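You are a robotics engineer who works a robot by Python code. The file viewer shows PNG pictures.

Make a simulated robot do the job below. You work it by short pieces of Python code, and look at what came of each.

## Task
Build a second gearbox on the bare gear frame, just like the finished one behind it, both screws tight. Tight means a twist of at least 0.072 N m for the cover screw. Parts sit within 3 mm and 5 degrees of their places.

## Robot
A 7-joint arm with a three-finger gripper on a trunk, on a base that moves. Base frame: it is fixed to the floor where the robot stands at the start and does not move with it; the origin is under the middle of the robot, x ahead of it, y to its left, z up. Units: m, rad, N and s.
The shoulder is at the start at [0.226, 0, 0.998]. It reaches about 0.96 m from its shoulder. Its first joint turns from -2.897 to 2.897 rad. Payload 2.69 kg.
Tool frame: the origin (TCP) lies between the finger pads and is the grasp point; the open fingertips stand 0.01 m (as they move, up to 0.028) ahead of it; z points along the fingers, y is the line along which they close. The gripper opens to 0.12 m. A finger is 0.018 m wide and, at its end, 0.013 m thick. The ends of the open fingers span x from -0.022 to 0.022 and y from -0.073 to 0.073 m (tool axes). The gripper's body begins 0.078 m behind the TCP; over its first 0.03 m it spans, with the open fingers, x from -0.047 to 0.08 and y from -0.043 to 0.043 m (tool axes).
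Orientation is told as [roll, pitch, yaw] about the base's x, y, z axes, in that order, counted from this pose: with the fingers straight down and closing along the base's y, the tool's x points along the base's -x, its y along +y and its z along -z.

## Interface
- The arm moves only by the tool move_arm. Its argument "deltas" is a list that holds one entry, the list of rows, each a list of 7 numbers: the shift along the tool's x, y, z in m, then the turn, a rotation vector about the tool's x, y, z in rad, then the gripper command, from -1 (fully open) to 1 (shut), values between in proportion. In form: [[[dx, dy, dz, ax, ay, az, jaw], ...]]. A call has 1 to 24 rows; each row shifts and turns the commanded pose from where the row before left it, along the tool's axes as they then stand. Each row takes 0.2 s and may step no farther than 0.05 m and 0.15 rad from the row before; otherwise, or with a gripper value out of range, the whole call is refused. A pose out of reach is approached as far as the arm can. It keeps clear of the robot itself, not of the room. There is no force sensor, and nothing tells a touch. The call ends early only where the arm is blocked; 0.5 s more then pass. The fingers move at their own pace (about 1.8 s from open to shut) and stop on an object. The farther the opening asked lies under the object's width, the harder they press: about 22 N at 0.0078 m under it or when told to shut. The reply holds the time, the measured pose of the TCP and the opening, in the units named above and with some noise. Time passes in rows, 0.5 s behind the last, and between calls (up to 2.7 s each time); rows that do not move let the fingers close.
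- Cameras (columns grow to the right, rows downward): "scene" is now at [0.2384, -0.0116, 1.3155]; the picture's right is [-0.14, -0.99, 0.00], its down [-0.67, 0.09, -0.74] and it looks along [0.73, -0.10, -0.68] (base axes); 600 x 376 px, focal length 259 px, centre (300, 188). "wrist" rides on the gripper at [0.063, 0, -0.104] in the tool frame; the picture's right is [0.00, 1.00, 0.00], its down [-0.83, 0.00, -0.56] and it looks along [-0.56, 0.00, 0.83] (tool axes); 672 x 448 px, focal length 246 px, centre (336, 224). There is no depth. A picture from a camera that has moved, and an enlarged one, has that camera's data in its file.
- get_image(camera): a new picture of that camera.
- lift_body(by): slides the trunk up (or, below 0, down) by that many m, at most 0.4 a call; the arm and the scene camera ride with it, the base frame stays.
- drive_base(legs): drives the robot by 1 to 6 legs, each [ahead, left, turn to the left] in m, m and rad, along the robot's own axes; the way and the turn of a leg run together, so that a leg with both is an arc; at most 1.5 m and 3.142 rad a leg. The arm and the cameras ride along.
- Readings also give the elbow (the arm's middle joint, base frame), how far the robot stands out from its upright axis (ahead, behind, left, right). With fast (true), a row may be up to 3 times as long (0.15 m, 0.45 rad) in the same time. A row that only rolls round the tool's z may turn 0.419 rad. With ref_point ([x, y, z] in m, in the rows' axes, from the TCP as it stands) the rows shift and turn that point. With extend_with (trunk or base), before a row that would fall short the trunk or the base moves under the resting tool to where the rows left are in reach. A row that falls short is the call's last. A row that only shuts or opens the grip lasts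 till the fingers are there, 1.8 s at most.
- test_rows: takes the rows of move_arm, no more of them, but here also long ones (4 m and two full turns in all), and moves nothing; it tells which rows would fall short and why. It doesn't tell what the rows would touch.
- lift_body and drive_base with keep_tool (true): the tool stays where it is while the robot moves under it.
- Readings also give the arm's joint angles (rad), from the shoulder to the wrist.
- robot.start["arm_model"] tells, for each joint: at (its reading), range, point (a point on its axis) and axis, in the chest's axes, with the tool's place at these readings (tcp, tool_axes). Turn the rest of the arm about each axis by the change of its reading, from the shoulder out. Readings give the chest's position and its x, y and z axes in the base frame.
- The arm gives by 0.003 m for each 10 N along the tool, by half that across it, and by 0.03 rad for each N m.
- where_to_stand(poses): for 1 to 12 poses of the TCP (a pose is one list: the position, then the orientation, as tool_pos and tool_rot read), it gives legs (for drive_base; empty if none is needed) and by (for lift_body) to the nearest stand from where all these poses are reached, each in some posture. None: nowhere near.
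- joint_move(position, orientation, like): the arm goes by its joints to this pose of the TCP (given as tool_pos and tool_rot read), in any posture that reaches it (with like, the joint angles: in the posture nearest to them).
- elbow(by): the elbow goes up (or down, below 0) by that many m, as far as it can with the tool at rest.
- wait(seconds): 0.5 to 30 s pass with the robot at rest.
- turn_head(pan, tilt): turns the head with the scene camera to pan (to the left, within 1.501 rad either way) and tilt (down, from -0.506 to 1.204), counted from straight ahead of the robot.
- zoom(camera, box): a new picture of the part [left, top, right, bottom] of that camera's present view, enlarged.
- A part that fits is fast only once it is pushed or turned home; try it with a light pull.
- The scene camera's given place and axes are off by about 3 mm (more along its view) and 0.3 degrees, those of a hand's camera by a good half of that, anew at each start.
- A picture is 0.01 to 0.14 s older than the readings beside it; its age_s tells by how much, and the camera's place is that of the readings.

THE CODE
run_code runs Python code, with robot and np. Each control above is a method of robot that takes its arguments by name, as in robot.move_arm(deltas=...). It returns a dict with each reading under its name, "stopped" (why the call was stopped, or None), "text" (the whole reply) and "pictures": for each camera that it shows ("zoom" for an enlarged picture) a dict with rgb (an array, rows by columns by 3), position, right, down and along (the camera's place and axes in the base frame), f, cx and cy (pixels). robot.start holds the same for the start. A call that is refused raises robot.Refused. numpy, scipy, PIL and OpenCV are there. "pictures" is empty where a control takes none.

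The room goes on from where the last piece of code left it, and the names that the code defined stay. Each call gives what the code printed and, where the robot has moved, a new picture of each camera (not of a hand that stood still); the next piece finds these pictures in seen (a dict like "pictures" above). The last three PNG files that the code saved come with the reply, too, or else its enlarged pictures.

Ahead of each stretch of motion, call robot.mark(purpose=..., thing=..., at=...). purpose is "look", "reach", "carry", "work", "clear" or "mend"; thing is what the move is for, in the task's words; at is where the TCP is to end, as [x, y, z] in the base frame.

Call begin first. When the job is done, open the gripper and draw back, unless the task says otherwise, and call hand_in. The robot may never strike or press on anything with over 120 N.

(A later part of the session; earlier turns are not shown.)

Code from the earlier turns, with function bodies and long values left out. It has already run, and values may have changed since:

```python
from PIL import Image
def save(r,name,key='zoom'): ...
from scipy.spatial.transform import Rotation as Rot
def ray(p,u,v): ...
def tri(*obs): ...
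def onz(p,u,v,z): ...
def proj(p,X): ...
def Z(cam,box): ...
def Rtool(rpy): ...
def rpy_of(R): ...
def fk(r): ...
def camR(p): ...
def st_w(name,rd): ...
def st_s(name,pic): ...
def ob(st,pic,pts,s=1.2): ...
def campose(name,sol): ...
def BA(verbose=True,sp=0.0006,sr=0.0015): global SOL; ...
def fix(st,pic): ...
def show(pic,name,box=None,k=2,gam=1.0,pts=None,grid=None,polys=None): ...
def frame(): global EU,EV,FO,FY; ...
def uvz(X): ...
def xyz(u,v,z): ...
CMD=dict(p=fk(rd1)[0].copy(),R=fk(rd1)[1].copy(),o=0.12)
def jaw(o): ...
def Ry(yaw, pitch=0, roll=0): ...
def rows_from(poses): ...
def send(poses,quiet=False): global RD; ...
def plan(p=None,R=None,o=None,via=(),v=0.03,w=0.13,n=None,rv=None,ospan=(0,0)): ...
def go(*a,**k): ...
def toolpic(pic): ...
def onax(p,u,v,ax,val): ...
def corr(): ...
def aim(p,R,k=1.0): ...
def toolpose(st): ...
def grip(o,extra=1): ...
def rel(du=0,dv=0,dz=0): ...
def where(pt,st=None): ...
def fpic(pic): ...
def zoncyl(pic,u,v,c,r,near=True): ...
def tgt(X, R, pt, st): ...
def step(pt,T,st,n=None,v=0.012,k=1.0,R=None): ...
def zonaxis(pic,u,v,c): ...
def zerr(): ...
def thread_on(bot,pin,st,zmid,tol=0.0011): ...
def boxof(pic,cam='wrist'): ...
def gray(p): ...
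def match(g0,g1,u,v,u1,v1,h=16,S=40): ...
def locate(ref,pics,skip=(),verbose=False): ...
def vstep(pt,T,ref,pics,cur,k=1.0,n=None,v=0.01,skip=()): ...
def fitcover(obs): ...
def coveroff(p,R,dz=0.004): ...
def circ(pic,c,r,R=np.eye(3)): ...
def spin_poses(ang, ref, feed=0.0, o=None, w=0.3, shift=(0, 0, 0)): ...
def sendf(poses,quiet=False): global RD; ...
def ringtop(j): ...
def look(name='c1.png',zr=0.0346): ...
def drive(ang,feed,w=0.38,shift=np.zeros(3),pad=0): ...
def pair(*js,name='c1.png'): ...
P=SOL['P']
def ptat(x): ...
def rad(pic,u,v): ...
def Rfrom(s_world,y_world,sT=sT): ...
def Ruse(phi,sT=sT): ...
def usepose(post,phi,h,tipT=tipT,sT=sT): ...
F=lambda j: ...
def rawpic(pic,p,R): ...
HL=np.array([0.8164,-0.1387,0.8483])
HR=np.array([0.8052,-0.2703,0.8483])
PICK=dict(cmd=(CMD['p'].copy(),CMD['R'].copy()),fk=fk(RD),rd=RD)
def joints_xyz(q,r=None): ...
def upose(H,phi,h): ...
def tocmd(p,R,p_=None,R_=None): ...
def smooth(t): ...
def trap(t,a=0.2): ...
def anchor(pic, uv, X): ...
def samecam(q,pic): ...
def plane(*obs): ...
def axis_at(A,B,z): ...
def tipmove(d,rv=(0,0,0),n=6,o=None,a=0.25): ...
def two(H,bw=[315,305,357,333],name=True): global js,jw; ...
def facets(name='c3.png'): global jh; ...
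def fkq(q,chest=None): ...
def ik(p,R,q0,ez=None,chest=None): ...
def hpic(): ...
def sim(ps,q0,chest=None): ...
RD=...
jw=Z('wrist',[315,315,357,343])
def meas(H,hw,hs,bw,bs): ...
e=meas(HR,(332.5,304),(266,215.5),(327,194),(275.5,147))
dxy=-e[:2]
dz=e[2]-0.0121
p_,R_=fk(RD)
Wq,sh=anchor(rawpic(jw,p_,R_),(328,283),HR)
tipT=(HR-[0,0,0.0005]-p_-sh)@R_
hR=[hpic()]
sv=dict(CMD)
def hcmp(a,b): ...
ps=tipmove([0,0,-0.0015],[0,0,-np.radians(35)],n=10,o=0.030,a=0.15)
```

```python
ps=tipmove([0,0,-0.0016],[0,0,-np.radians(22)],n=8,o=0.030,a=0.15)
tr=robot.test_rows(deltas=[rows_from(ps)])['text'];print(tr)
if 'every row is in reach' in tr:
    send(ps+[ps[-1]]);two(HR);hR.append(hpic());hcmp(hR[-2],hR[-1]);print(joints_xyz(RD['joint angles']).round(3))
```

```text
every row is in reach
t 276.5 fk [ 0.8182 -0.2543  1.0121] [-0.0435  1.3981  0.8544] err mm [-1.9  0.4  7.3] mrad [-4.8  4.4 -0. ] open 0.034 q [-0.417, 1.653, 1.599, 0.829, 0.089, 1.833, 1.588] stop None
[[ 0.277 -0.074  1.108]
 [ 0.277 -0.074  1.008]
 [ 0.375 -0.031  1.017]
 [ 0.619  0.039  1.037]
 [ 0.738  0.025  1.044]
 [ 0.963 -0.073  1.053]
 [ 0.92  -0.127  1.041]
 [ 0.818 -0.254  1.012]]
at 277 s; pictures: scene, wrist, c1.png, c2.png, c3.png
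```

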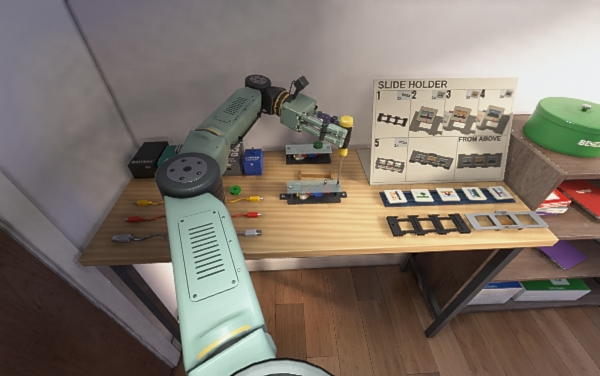

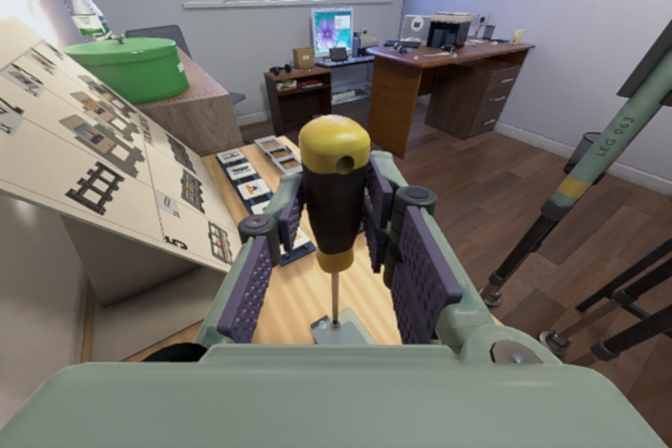

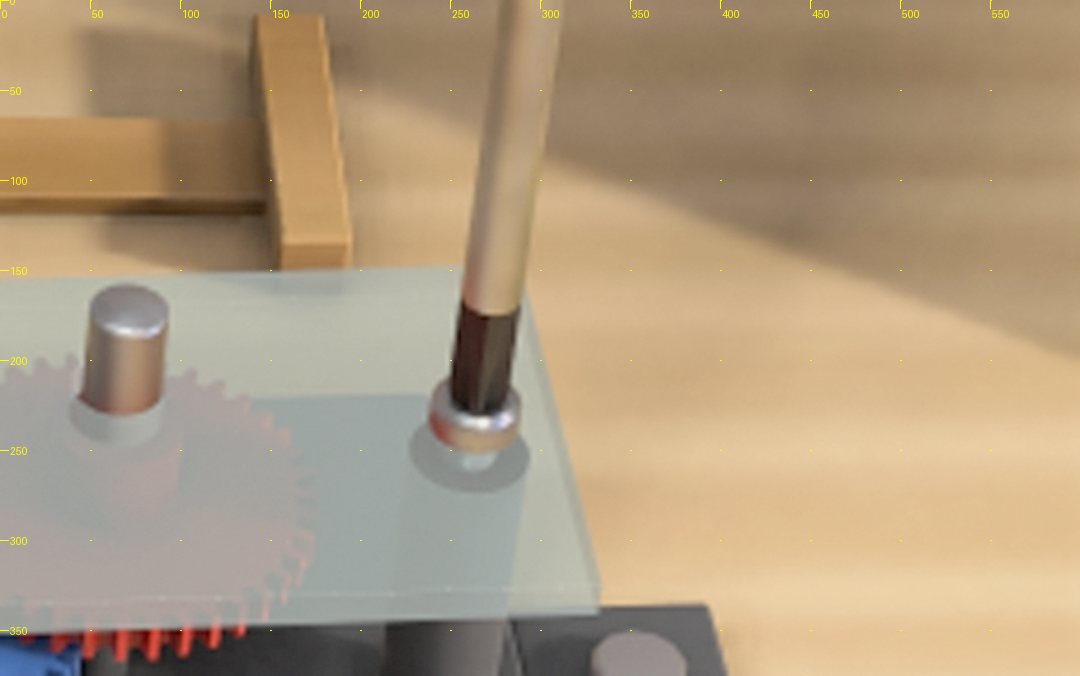

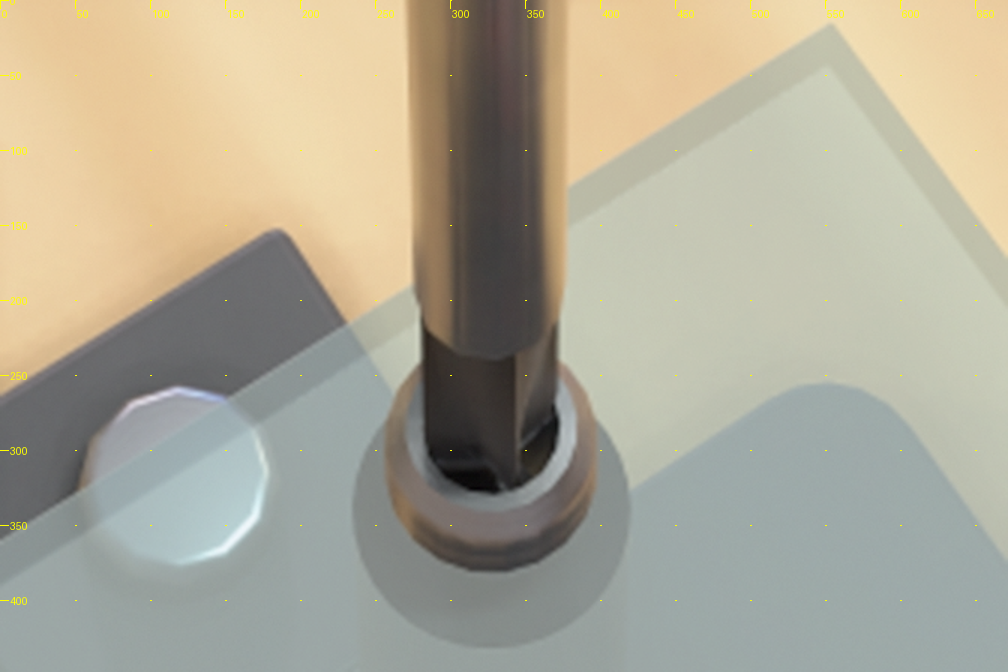

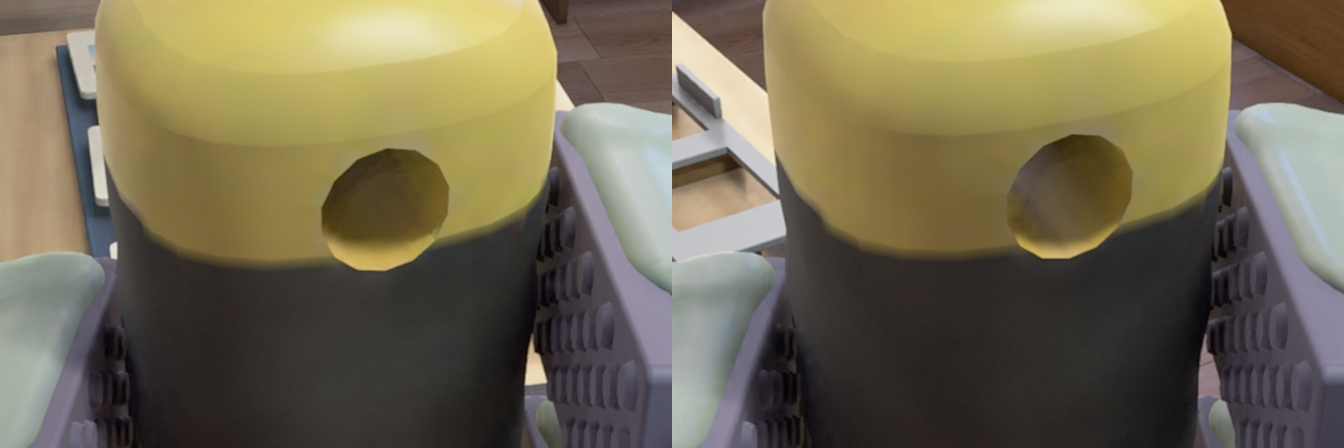

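```python
p_,R_=fk(RD)
Wq,sh=anchor(rawpic(jw,p_,R_),(328,283),HR);tipL=(HR-[0,0,0.0005]-p_-sh)@R_;print('loaded tip',tipL)
tipT=tipL+np.array([0,0,0.001])
pk,Rk=PICK['fk']
tip0=pk+Rk@np.array([-0.1614,0.002,0.051]);g0=pk+Rk@np.array([0,0,0.0199]);s0w=(tip0-g0)/np.linalg.norm(tip0-g0);print(tip0,g0,s0w)
gN=np.array([0,0,0.0195]);sN=(tipT-gN)/np.linalg.norm(tipT-gN);print(sN)
Rput=Rfrom(s0w,Rk[:,1],sN);pput=g0-Rput@gN;print(pput,rpy_of(Rput))
off=np.array([-0.002,0.0,0.004])
pE=pput-off-Rput[:,2]*0.04
p0,R0c=CMD['p'].copy()+[0,0,0.004],CMD['R'].copy()
rv=Rot.from_matrix(Rput@R0c.T).as_rotvec();print(rv,np.linalg.norm(rv))
def backpath(n=23):
    ps=[(p0,R0c,0.022)]
    B=np.array([p0,p0+[-0.005,0,0.085],[0.765,-0.325,1.02],pE])
    for k in range(1,n+1):
        t=k/n;e=float(trap(t,0.15));b=np.array([(1-e)**3,3*e*(1-e)**2,3*e*e*(1-e),e**3])
        er=float(trap((t-0.1)/0.85,0.2))
        ps.append((b@B,Rot.from_rotvec(rv*er).as_matrix()@R0c,0.022))
    return ps
ps=backpath()
Q=sim(ps,RD['joint angles'])
for (p,R,o),q in zip(ps,Q): print((p+off).round(3),'tip',(p+off+R@tipT).round(3),'wrist',(p-R[:,2]*0.235).round(2),'cam',(p+R@[0.08,0,-0.104]).round(2),q.round(1),joints_xyz(q)[3,2].round(2))
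rows=rows_from(ps);print(max(np.linalg.norm(r[:3]) for r in rows),max(np.linalg.norm(r[3:6]) for r in rows))
print(robot.test_rows(deltas=[rows])['text'])
```

```text
loaded tip [-0.1591  0.001   0.0474]
[ 0.9418 -0.3574  0.8069] [ 0.779  -0.3369  0.8155] [ 0.9908 -0.1249 -0.052 ]
[-0.9839  0.0063  0.1785]
[ 0.7765 -0.3366  0.8348] [ 0.0037 -0.1275 -0.1324]
[ 0.5973 -1.4584 -0.8137] 1.7736032928451497
[ 0.818 -0.255  1.013] tip [ 0.806 -0.27   0.848] wrist [ 0.96 -0.07  1.05] cam [ 0.87 -0.19  1.11] [-0.4  1.7  1.6  0.8  0.1  1.8  1.6] 1.04
[ 0.818 -0.255  1.015] tip [ 0.806 -0.27   0.849] wrist [ 0.96 -0.07  1.05] cam [ 0.87 -0.19  1.11] [-0.4  1.7  1.6  0.8  0.1  1.8  1.6] 1.04
[ 0.818 -0.255  1.02 ] tip [ 0.806 -0.27   0.855] wrist [ 0.96 -0.07  1.06] cam [ 0.87 -0.19  1.11] [-0.4  1.7  1.6  0.8  0.1  1.8  1.6] 1.04
[ 0.817 -0.256  1.028] tip [ 0.806 -0.27   0.862] wrist [ 0.96 -0.08  1.07] cam [ 0.87 -0.19  1.12] [-0.4  1.7  1.6  0.8  0.1  1.8  1.6] 1.04
[ 0.815 -0.257  1.036] tip [ 0.808 -0.27   0.87 ] wrist [ 0.96 -0.08  1.08] cam [ 0.87 -0.19  1.13] [-0.4  1.7  1.6  0.8  0.1  1.9  1.6] 1.05
[ 0.812 -0.26   1.043] tip [ 0.814 -0.269  0.877] wrist [ 0.96 -0.09  1.1 ] cam [ 0.86 -0.2   1.14] [-0.4  1.7  1.6  0.8  0.1  1.9  1.6] 1.06
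[ 0.809 -0.263  1.047] tip [ 0.824 -0.268  0.881] wrist [ 0.96 -0.1   1.12] cam [ 0.85 -0.21  1.15] [-0.3  1.8  1.6  0.8  0.2  1.9  1.7] 1.07
[ 0.806 -0.268  1.049] tip [ 0.836 -0.267  0.885] wrist [ 0.96 -0.12  1.14] cam [ 0.84 -0.22  1.16] [-0.3  1.8  1.6  0.7  0.2  1.9  1.7] 1.09
[ 0.803 -0.272  1.048] tip [ 0.848 -0.267  0.888] wrist [ 0.95 -0.13  1.16] cam [ 0.83 -0.23  1.16] [-0.3  1.8  1.6  0.8  0.3  1.9  1.8] 1.1
[ 0.799 -0.277  1.046] tip [ 0.859 -0.269  0.891] wrist [ 0.94 -0.15  1.18] cam [ 0.82 -0.24  1.17] [-0.3  1.9  1.6  0.8  0.3  1.9  1.8] 1.11
[ 0.795 -0.283  1.042] tip [ 0.87  -0.272  0.893] wrist [ 0.93 -0.17  1.19] cam [ 0.81 -0.25  1.16] [-0.3  1.9  1.6  0.8  0.4  1.9  1.9] 1.12
[ 0.792 -0.288  1.035] tip [ 0.88  -0.276  0.895] wrist [ 0.92 -0.19  1.2 ] cam [ 0.79 -0.26  1.16] [-0.3  1.9  1.6  0.9  0.5  1.9  2. ] 1.13
[ 0.788 -0.294  1.027] tip [ 0.89  -0.282  0.896] wrist [ 0.9  -0.2   1.21] cam [ 0.78 -0.27  1.15] [-0.3  2.   1.7  1.   0.5  1.8  2. ] 1.14
[ 0.784 -0.3    1.017] tip [ 0.899 -0.289  0.897] wrist [ 0.89 -0.22  1.21] cam [ 0.76 -0.28  1.14] [-0.3  2.   1.7  1.   0.6  1.8  2. ] 1.15
[ 0.781 -0.306  1.006] tip [ 0.906 -0.296  0.897] wrist [ 0.87 -0.24  1.21] cam [ 0.75 -0.29  1.13] [-0.3  2.   1.7  1.1  0.7  1.7  2.1] 1.16
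[ 0.778 -0.311  0.992] tip [ 0.913 -0.305  0.896] wrist [ 0.85 -0.26  1.21] cam [ 0.74 -0.3   1.11] [-0.3  2.   1.7  1.2  0.7  1.7  2.1] 1.17
[ 0.775 -0.317  0.977] tip [ 0.919 -0.314  0.894] wrist [ 0.83 -0.28  1.2 ] cam [ 0.72 -0.3   1.09] [-0.3  2.1  1.7  1.3  0.8  1.6  2.1] 1.17
[ 0.773 -0.322  0.961] tip [ 0.924 -0.324  0.892] wrist [ 0.81 -0.29  1.19] cam [ 0.71 -0.31  1.07] [-0.3  2.1  1.7  1.4  0.9  1.5  2.1] 1.18
[ 0.772 -0.326  0.943] tip [ 0.928 -0.334  0.888] wrist [ 0.78 -0.31  1.17] cam [ 0.7  -0.32  1.05] [-0.3  2.1  1.7  1.5  0.9  1.4  2.1] 1.19
[ 0.771 -0.33   0.923] tip [ 0.931 -0.343  0.881] wrist [ 0.77 -0.32  1.15] cam [ 0.69 -0.32  1.02] [-0.3  2.1  1.8  1.5  1.   1.4  2.1] 1.19
[ 0.771 -0.333  0.903] tip [ 0.932 -0.35   0.869] wrist [ 0.75 -0.33  1.13] cam [ 0.68 -0.32  1.  ] [-0.3  2.1  1.8  1.6  1.1  1.3  2.1] 1.19
[ 0.771 -0.335  0.888] tip [ 0.933 -0.355  0.859] wrist [ 0.75 -0.33  1.12] cam [ 0.68 -0.32  0.98] [-0.3  2.1  1.8  1.6  1.1  1.3  2. ] 1.19
[ 0.771 -0.336  0.878] tip [ 0.934 -0.356  0.85 ] wrist [ 0.74 -0.33  1.11] cam [ 0.68 -0.32  0.97] [-0.3  2.1  1.8  1.6  1.2  1.3  2. ] 1.18
[ 0.771 -0.336  0.874] tip [ 0.934 -0.357  0.847] wrist [ 0.74 -0.33  1.1 ] cam [ 0.68 -0.32  0.96] [-0.3  2.1  1.8  1.6  1.2  1.2  2. ] 1.18
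0.020338154959086467 0.11340174506682608
every row is in reach
at 277 s; pictures: scene, wrist
```

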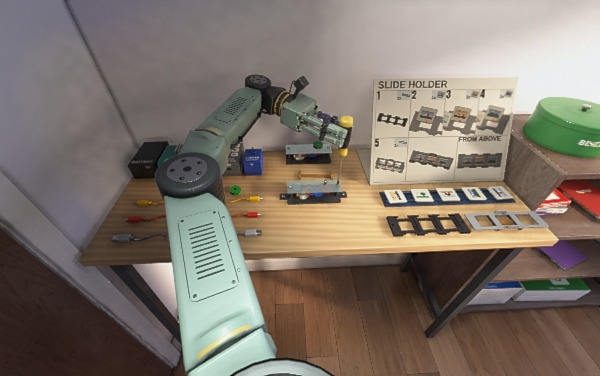

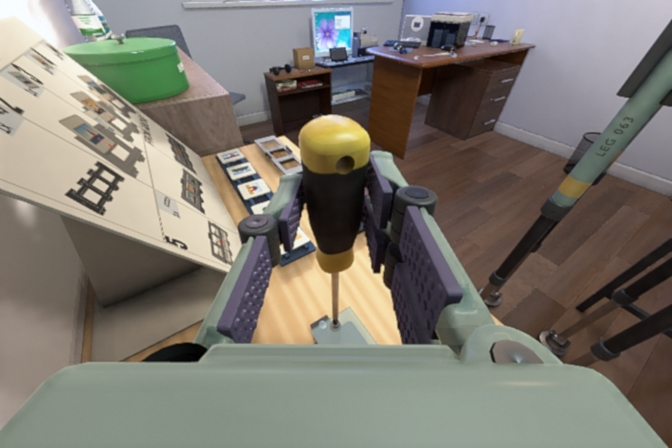

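```python
ps=backpath(19);rows=rows_from(ps);print(max(np.linalg.norm(r[3:6]) for r in rows))
robot.mark(purpose='carry',thing='screwdriver back to its place',at=list(map(float,pput)))
send(ps+[ps[-1]])
p_,R_=fk(RD);w=robot.get_image(camera='wrist')['pictures']['wrist'];N=rawpic(w,p_,R_)
show(w,'c1.png',k=1.7,grid=50,pts=[proj(N,P['poster']),proj(N,HR),proj(N,HL),proj(N,P['shaft']),proj(N,P['boltR'])])
jt=Z('wrist',[315,305,357,333]);show(jt,'c2.png',k=1.2,grid=50,gam=0.8)
j2=Z('scene',[275,130,405,220]);show(j2,'c3.png',k=1.8,grid=50)
```

```text
0.13727579665984174
t 280.9 fk [ 0.7701 -0.3347  0.8735] [-0.0006 -0.1245 -0.1397] err mm [-3.4  1.4  3. ] mrad [-3.8  3.5 -7.9] open 0.034 q [-0.335, 1.895, 1.62, 1.649, 1.365, 1.449, 1.976] stop None
at 281 s; pictures: scene, wrist, c1.png, c2.png, c3.png
```

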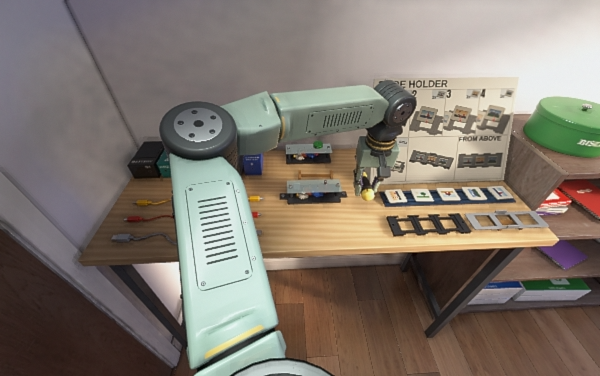

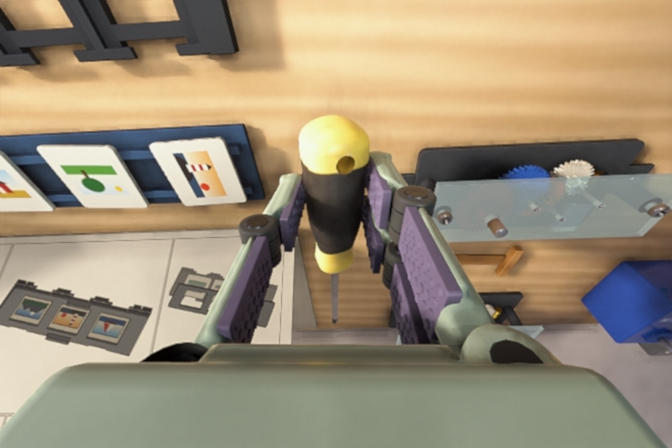

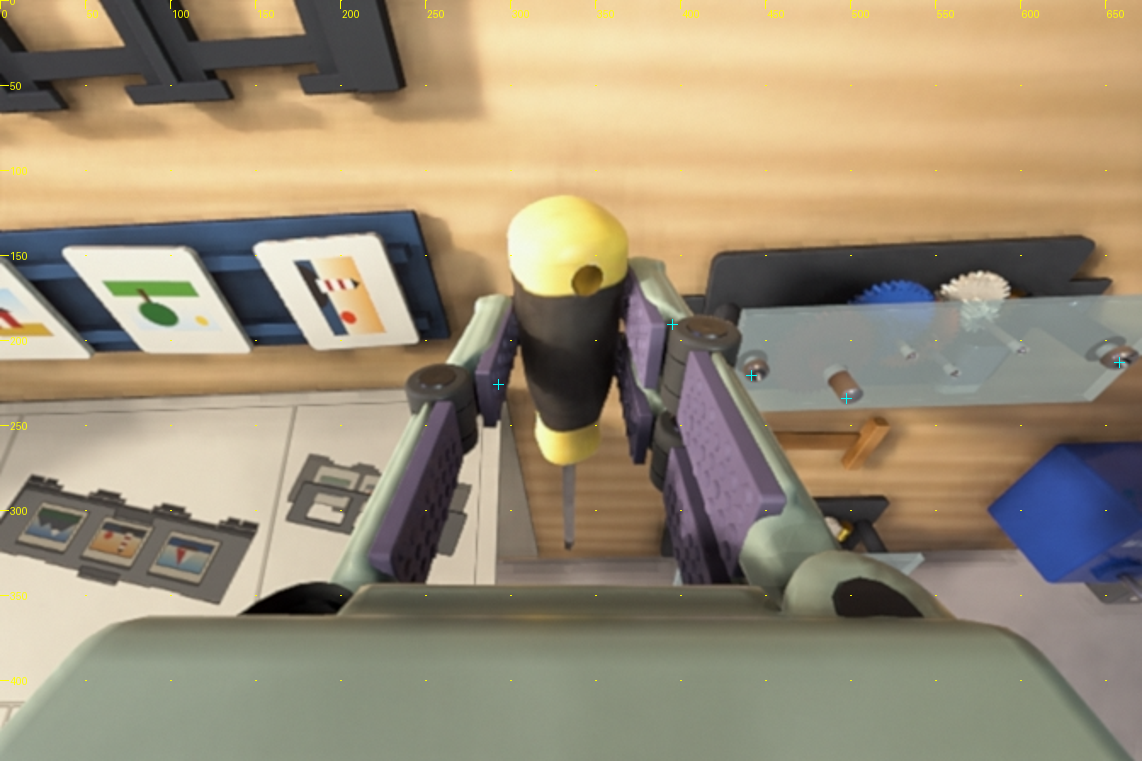

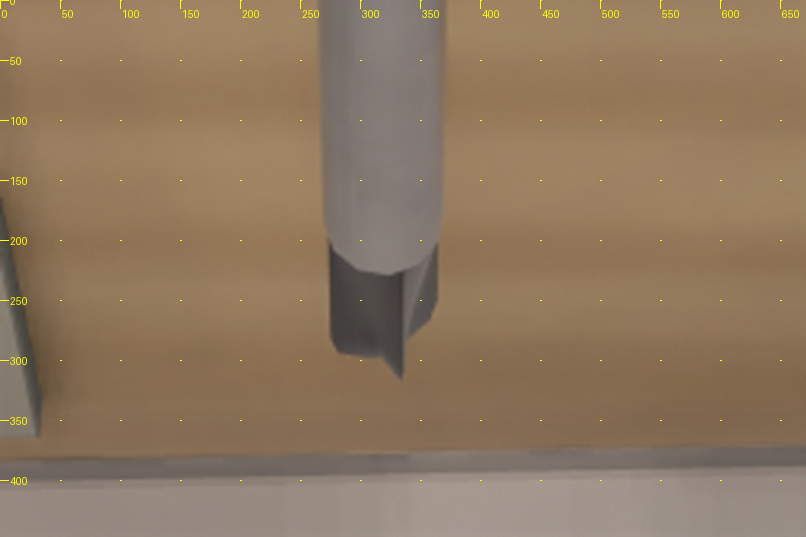

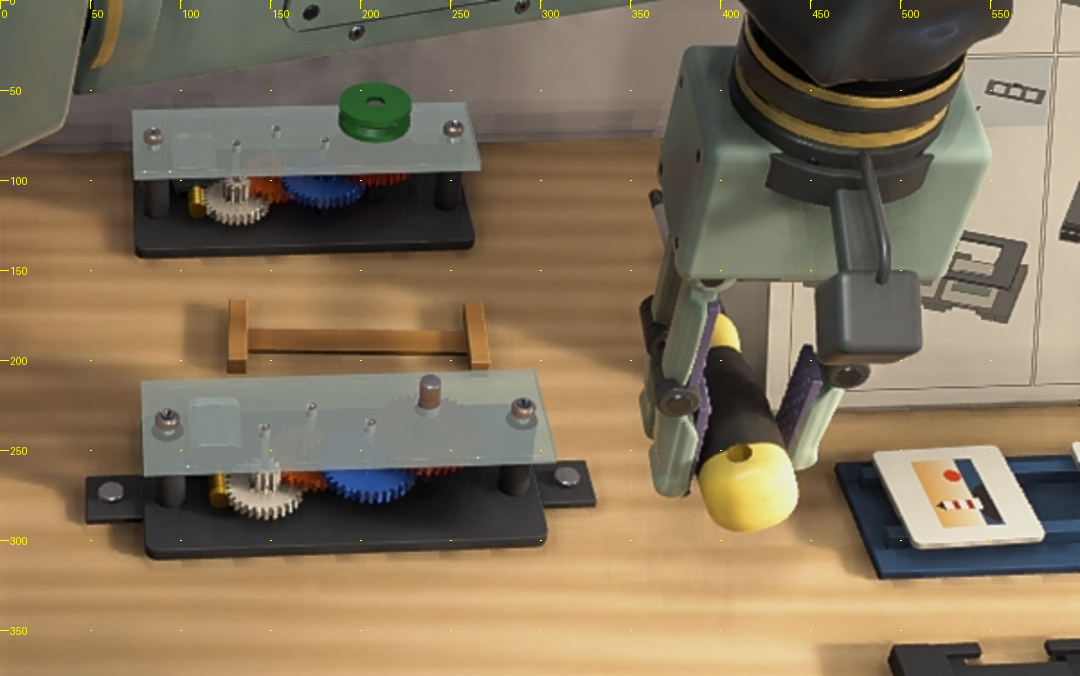

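```python
jR=Z('wrist',[423,203,465,231]);jL=Z('wrist',[630,195,672,223]);pair(jR,jL,name='c1.png')
keepR=(jR,jL,fk(RD))
d=pput+[-0.001,0.0005,0.0003]-p_
ps=plan(CMD['p']+d,Rot.from_rotvec([0,-0.001,0.004]).as_matrix()@CMD['R'],v=0.009)
r=send(ps+[ps[-1]])
j2=Z('scene',[340,160,400,215]);show(j2,'c2.png',k=1.8,grid=50)
jt=Z('wrist',[315,305,357,333]);show(jt,'c3.png',k=1.2,grid=50,gam=0.8)
```

```text
t 282.5 fk [ 0.775  -0.3364  0.8368] [ 0.0048 -0.127  -0.1347] err mm [-3.9  1.1  4.7] mrad [ 1.1  1.3 -6.2] open 0.034 q [-0.319, 1.85, 1.674, 1.651, 1.419, 1.405, 1.958] stop None
at 282 s; pictures: scene, wrist, c1.png, c2.png, c3.png
```

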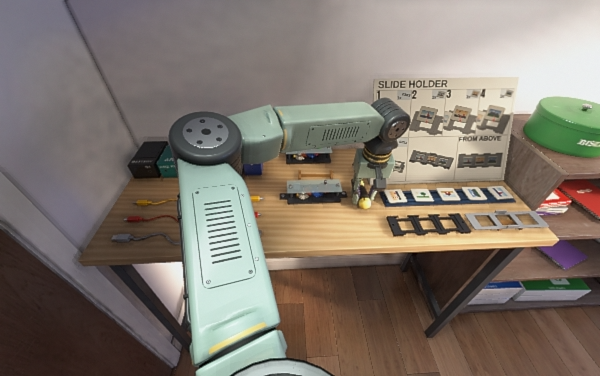

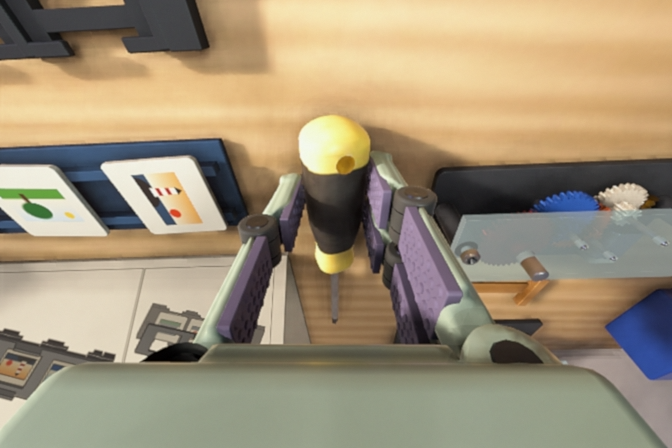

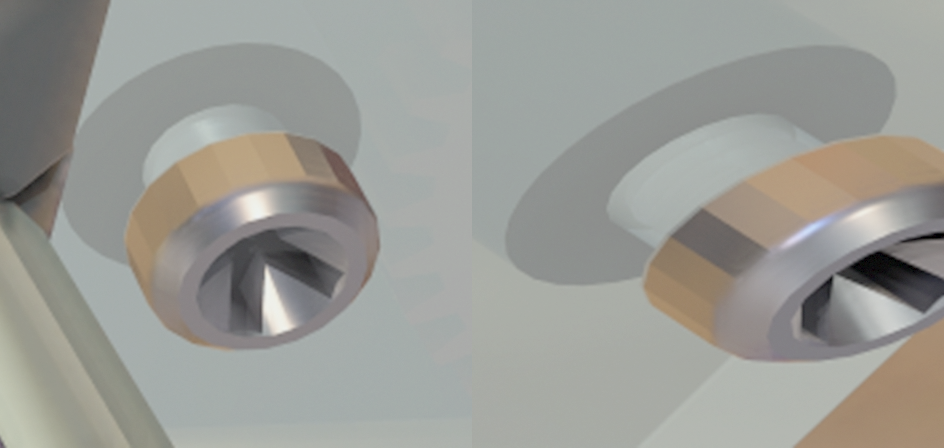

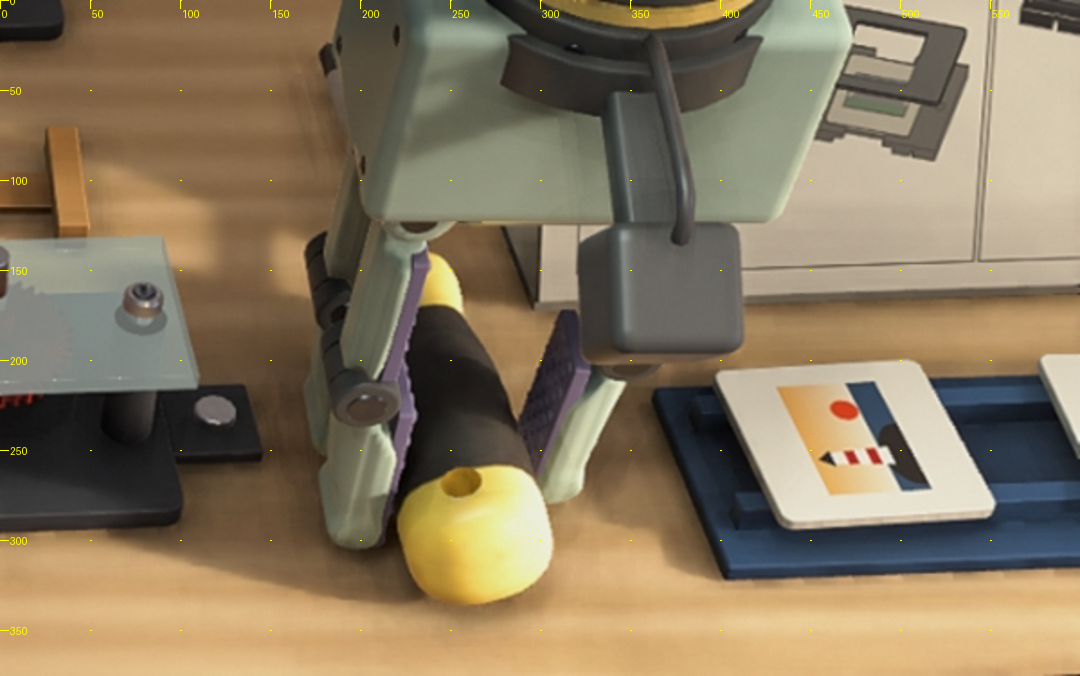

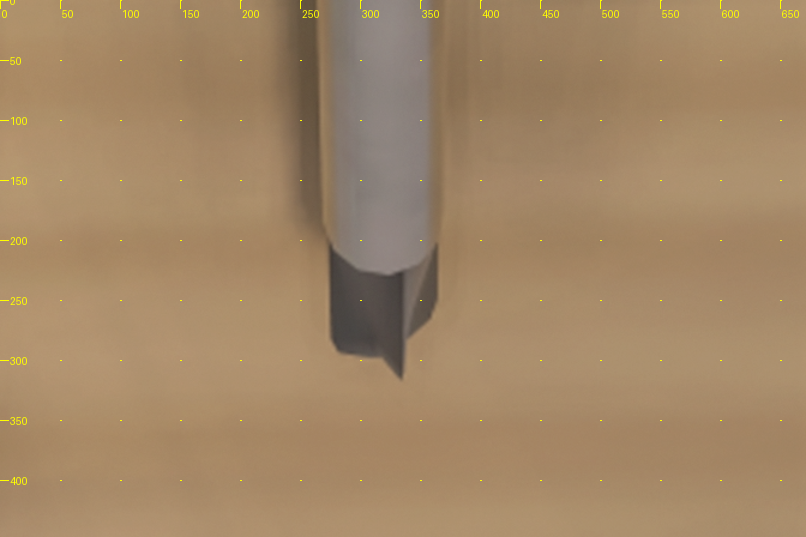

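```python
robot.mark(purpose='clear',thing='screwdriver',at=list(map(float,p_)))
grip(0.046,1)
p_,R_=fk(RD)
j2=Z('scene',[340,160,400,215]);show(j2,'c2.png',k=1.5,grid=50)
print(P['pulley'],P['shaft'],P['mpul'],P['mshaft'])
OFF=p_-CMD['p'];print(OFF)
Rh=Ry(FY+0.006)
prep=np.array([P['pulley'][0],P['pulley'][1],0.872])
via=[CMD['p']-CMD['R'][:,2]*0.085,np.array([0.80,-0.22,0.915]),np.array([0.855,-0.01,0.91])]
ps=plan(prep-OFF,Rh,o=0.046,via=via,v=0.034)
# hold the hand's tilt for the first rows while the fingers leave the handle
n=len(ps);rv=Rot.from_matrix(Rh@CMD['R'].T).as_rotvec()
ps=[(p,Rot.from_rotvec(rv*float(smooth(((k+1)/n-0.2)/0.7))).as_matrix()@CMD['R'],o) for k,(p,R,o) in enumerate(ps)]
for p,R,o in ps: print((p+OFF+R[:,2]*0.028).round(3),end=' ')
print(robot.test_rows(deltas=[rows_from(ps)])['text'])
```

```text
t 283.0 fk [ 0.775  -0.3364  0.8369] [ 0.0048 -0.1271 -0.1347] err mm [-3.9  1.1  4.8] mrad [ 1.1  1.2 -6.2] open 0.0463 q [-0.319, 1.85, 1.674, 1.651, 1.419, 1.405, 1.958] stop None
[0.864  0.0194 0.811 ] [ 0.8155 -0.2365  0.8547] [ 0.9997 -0.2516  0.8562] [ 0.7558 -0.2193  0.8079]
[-0.0039  0.0011  0.0048]
[ 0.778 -0.337  0.814] [ 0.776 -0.336  0.828] [ 0.773 -0.336  0.853] [ 0.773 -0.324  0.881] [ 0.779 -0.294  0.892] [ 0.788 -0.262  0.892] [ 0.796 -0.23   0.892] [ 0.804 -0.198  0.891] [ 0.812 -0.166  0.891] [ 0.82  -0.134  0.89 ] [ 0.828 -0.102  0.889] [ 0.836 -0.07   0.887] [ 0.844 -0.038  0.883] [ 0.853 -0.008  0.875] [0.859 0.009 0.86 ] [0.863 0.017 0.848] [0.864 0.019 0.844] every row is in reach
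at 283 s; pictures: scene, wrist, c2.png
```

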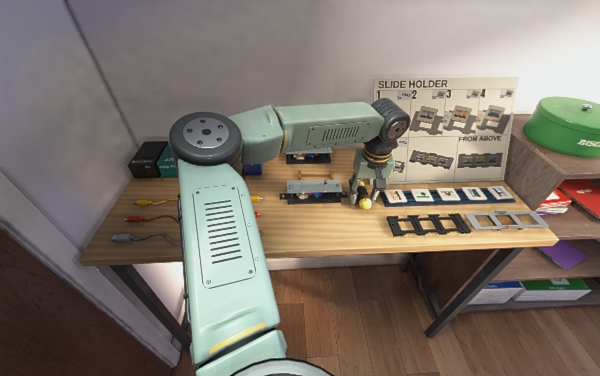

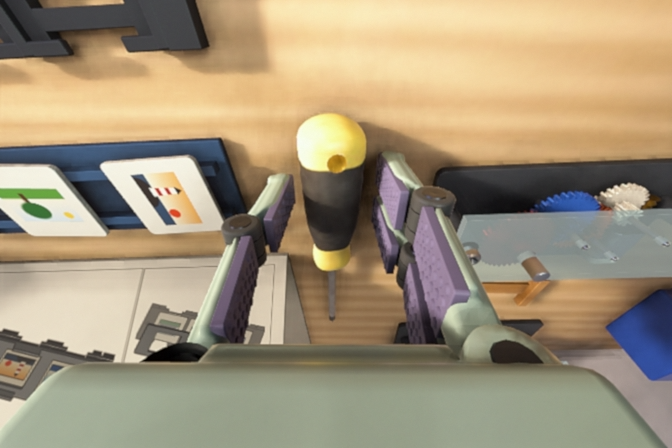

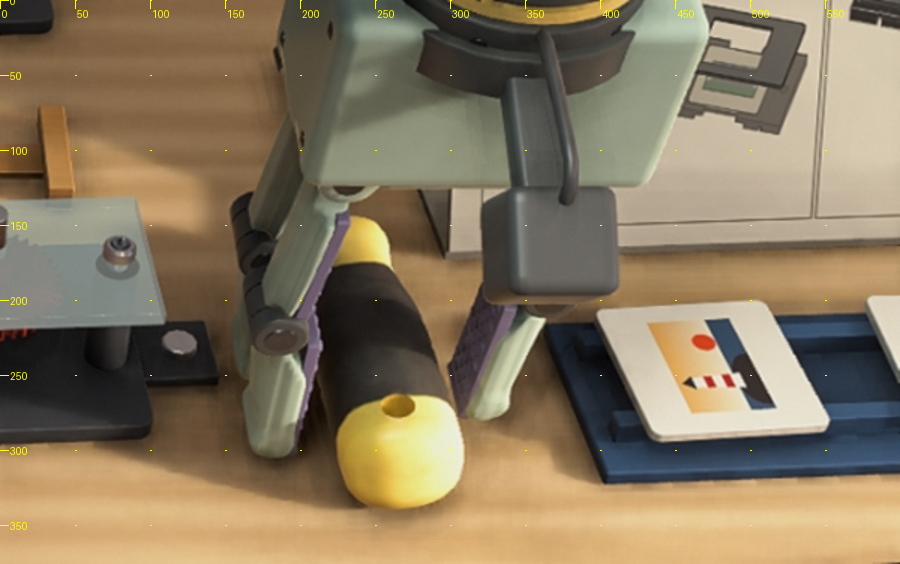

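```python
robot.mark(purpose='reach',thing='green pulley',at=[0.864,0.0194,0.832])
send(ps+[ps[-1]])
jp=Z('wrist',[294,145,378,201]);show(jp,'c1.png',k=1.5,grid=50,gam=0.8)
s0=robot.get_image(camera='scene')['pictures']['scene']
u=proj(s0,P['mpul']);jm=Z('scene',[round(u[0]-19),round(u[1]-10),round(u[0]+19),round(u[1]+14)]);show(jm,'c2.png',k=1.8,grid=50,gam=0.7)
u=proj(s0,P['shaft']);jo=Z('scene',[round(u[0]-19),round(u[1]-10),round(u[0]+19),round(u[1]+14)]);show(jo,'c3.png',k=1.8,grid=50,gam=0.7)
```

```text
t 286.7 fk [0.8666 0.0162 0.8712] [-0.002   0.0015 -0.087 ] err mm [-1.2 -2.2  4. ] mrad [-1.9  1.7 -8.1] open 0.0463 q [-0.841, 1.773, 1.564, 1.354, 1.372, 1.621, 2.71] stop None
at 287 s; pictures: scene, wrist, c1.png, c2.png, c3.png
```

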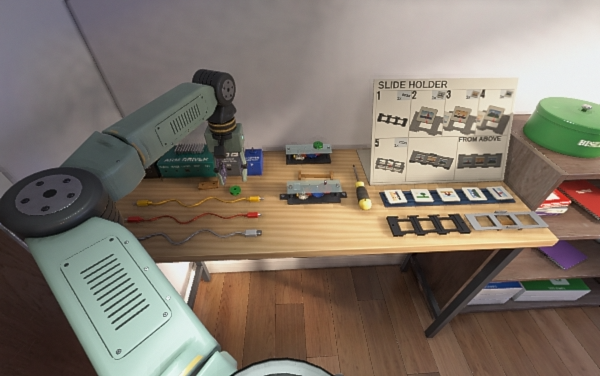

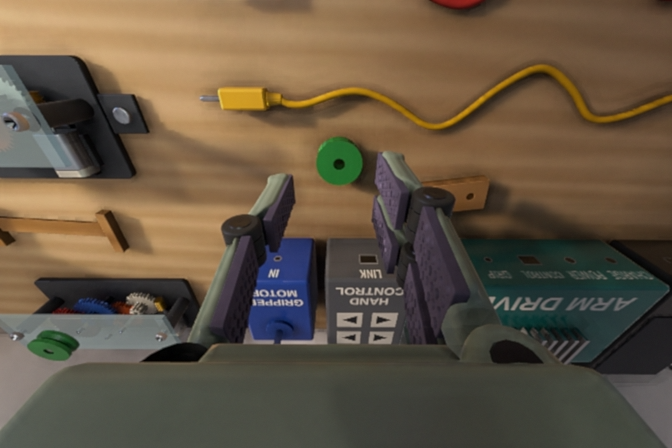

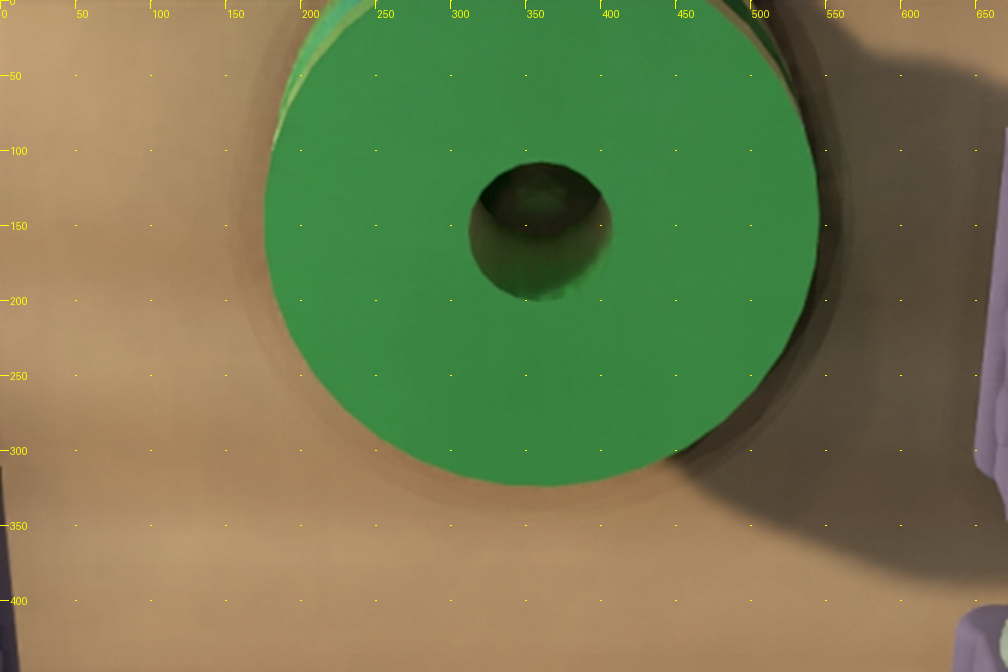

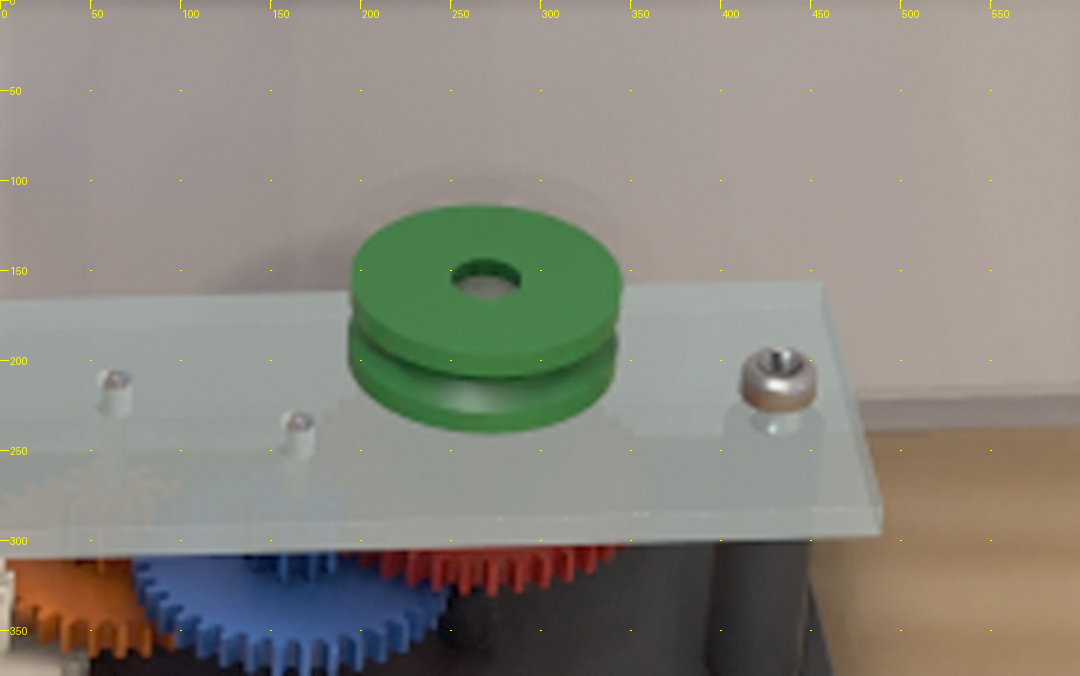

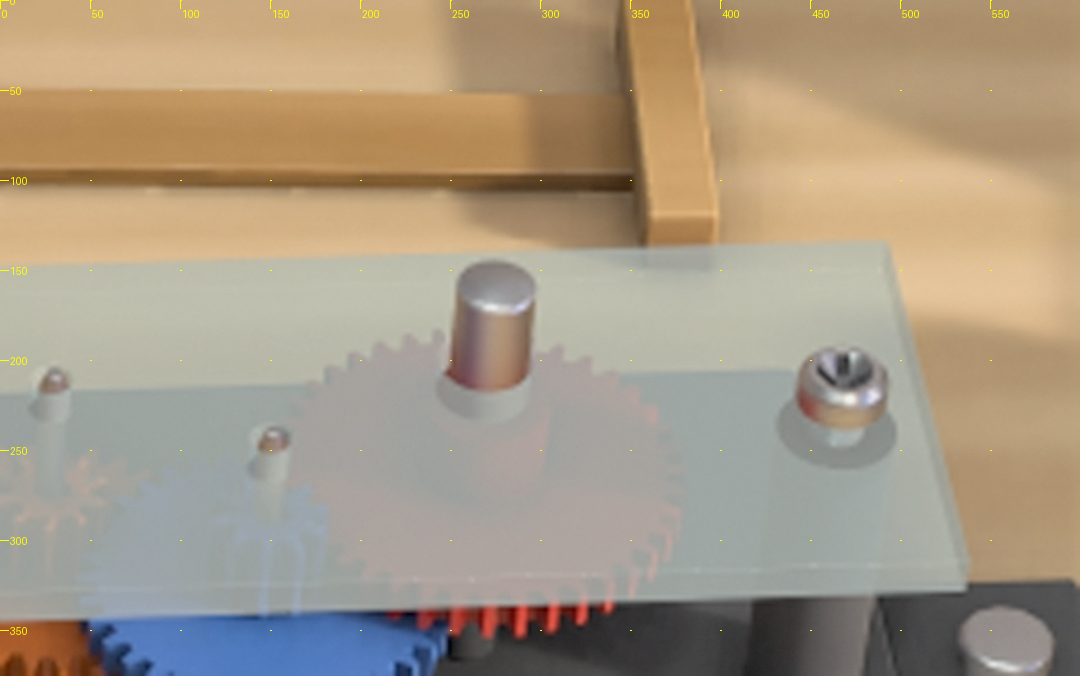

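```python
p_,R_=fk(RD);N=rawpic(jp,p_,R_)
X=onz(N,360,154,0.811);print(X,'tool',(X-p_)@R_,'dia',np.linalg.norm(onz(N,175.5,145,0.811)-onz(N,546,145,0.811)),'hole',np.linalg.norm(onz(N,312.5,154,0.811)-onz(N,408,154,0.811)))
u=proj(s0,P['pulley']);jq=Z('scene',[round(u[0]-28),round(u[1]-22),round(u[0]+28),round(u[1]+13)]);show(jq,'c1.png',k=1.8,grid=50,gam=0.7)
# height check from known points
jb=Z('wrist',[100,100,142,128]);show(jb,'c2.png',k=1.2,grid=50,gam=0.7,pts=[proj(rawpic(jb,p_,R_),P['boltL'])])
jl=Z('wrist',[0,106,42,134]);show(jl,'c3.png',k=1.2,grid=50,gam=0.7,pts=[proj(rawpic(jl,p_,R_),HL)])
```

```text
[0.8641 0.019  0.811 ] tool [0.0027 0.0028 0.0602] dia 0.03183031893044109 hole 0.008226222895911434
at 287 s; pictures: c1.png, c2.png, c3.png
```

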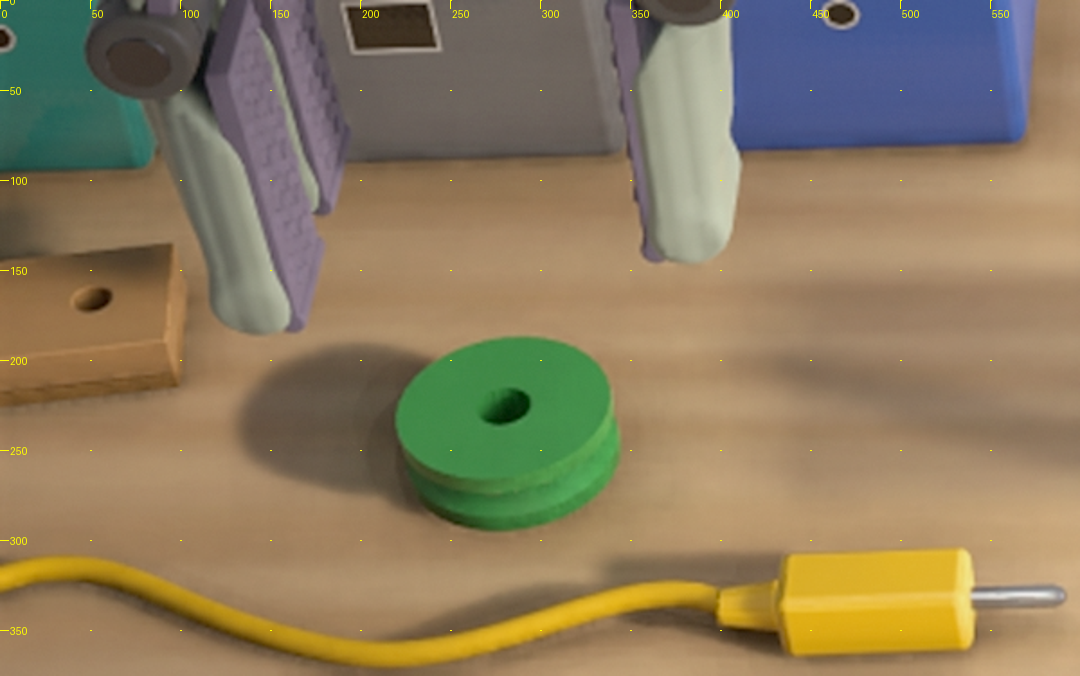

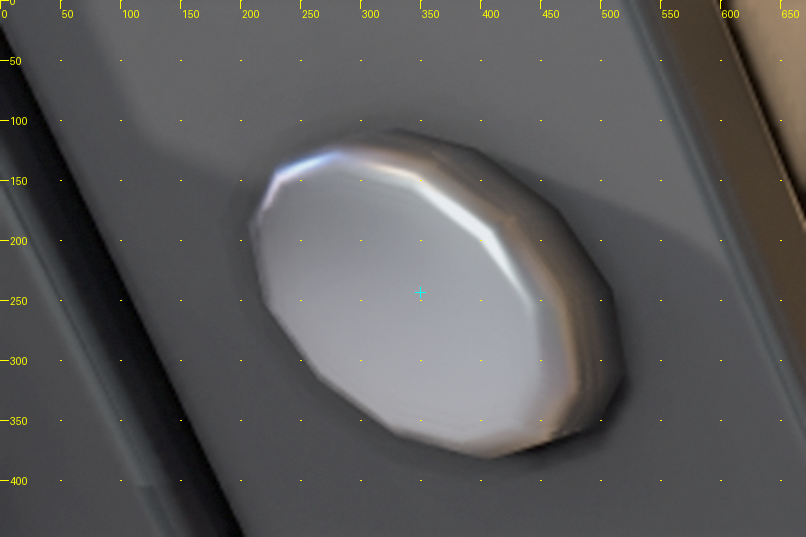

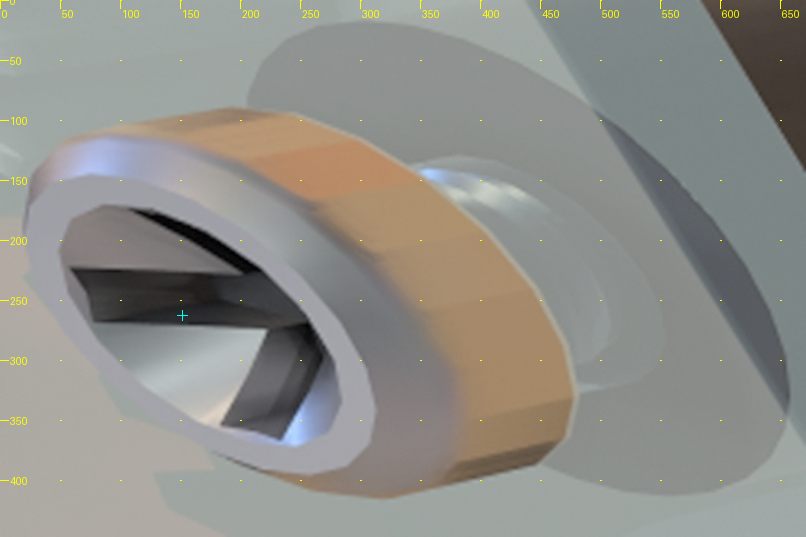

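```python
Nl=rawpic(jl,p_,R_);c=onz(Nl,167,270,0.8483)
for e in [(68,245),(212,360)]:
    d=onz(Nl,*e,0.8483)-c;print('left cross az',np.degrees(np.arctan2(d[1],d[0]))%90)
Nr=rawpic(keepR[0],*keepR[2]);c=onz(Nr,372,281,0.8483)
for e in [(346,333),(440,288)]:
    d=onz(Nr,*e,0.8483)-c;print('right cross az',np.degrees(np.arctan2(d[1],d[0]))%90)
d=np.array([X[0],X[1],0.8305])-p_
ps=plan(CMD['p']+d,via=[CMD['p']+d*[1,1,0.5]],v=0.009)
send(ps+[ps[-1]])
p_,R_=fk(RD)
jp=Z('wrist',[276,140,396,220]);T=toolpic(jp);show(jp,'c1.png',k=1.5,grid=50,gam=0.8,polys=[circ(T,[0,0,0.0195],0.0159),circ(T,[0,0,0.0195],0.0041)])
jq=Z('scene',boxof(jq));show(jq,'c2.png',k=1.8,grid=50,gam=0.7)
```

```text
left cross az 69.3013852754185
left cross az 73.53690187079314
right cross az 77.27796326343761
right cross az 75.01865084772122
t 288.3 fk [0.8652 0.0193 0.8296] [-0.0014  0.0006 -0.0881] err mm [-0.1 -1.8  3. ] mrad [-1.4  0.7 -9.2] open 0.0463 q [-0.855, 1.721, 1.606, 1.386, 1.415, 1.564, 2.702] stop None
at 288 s; pictures: scene, wrist, c1.png, c2.png
```

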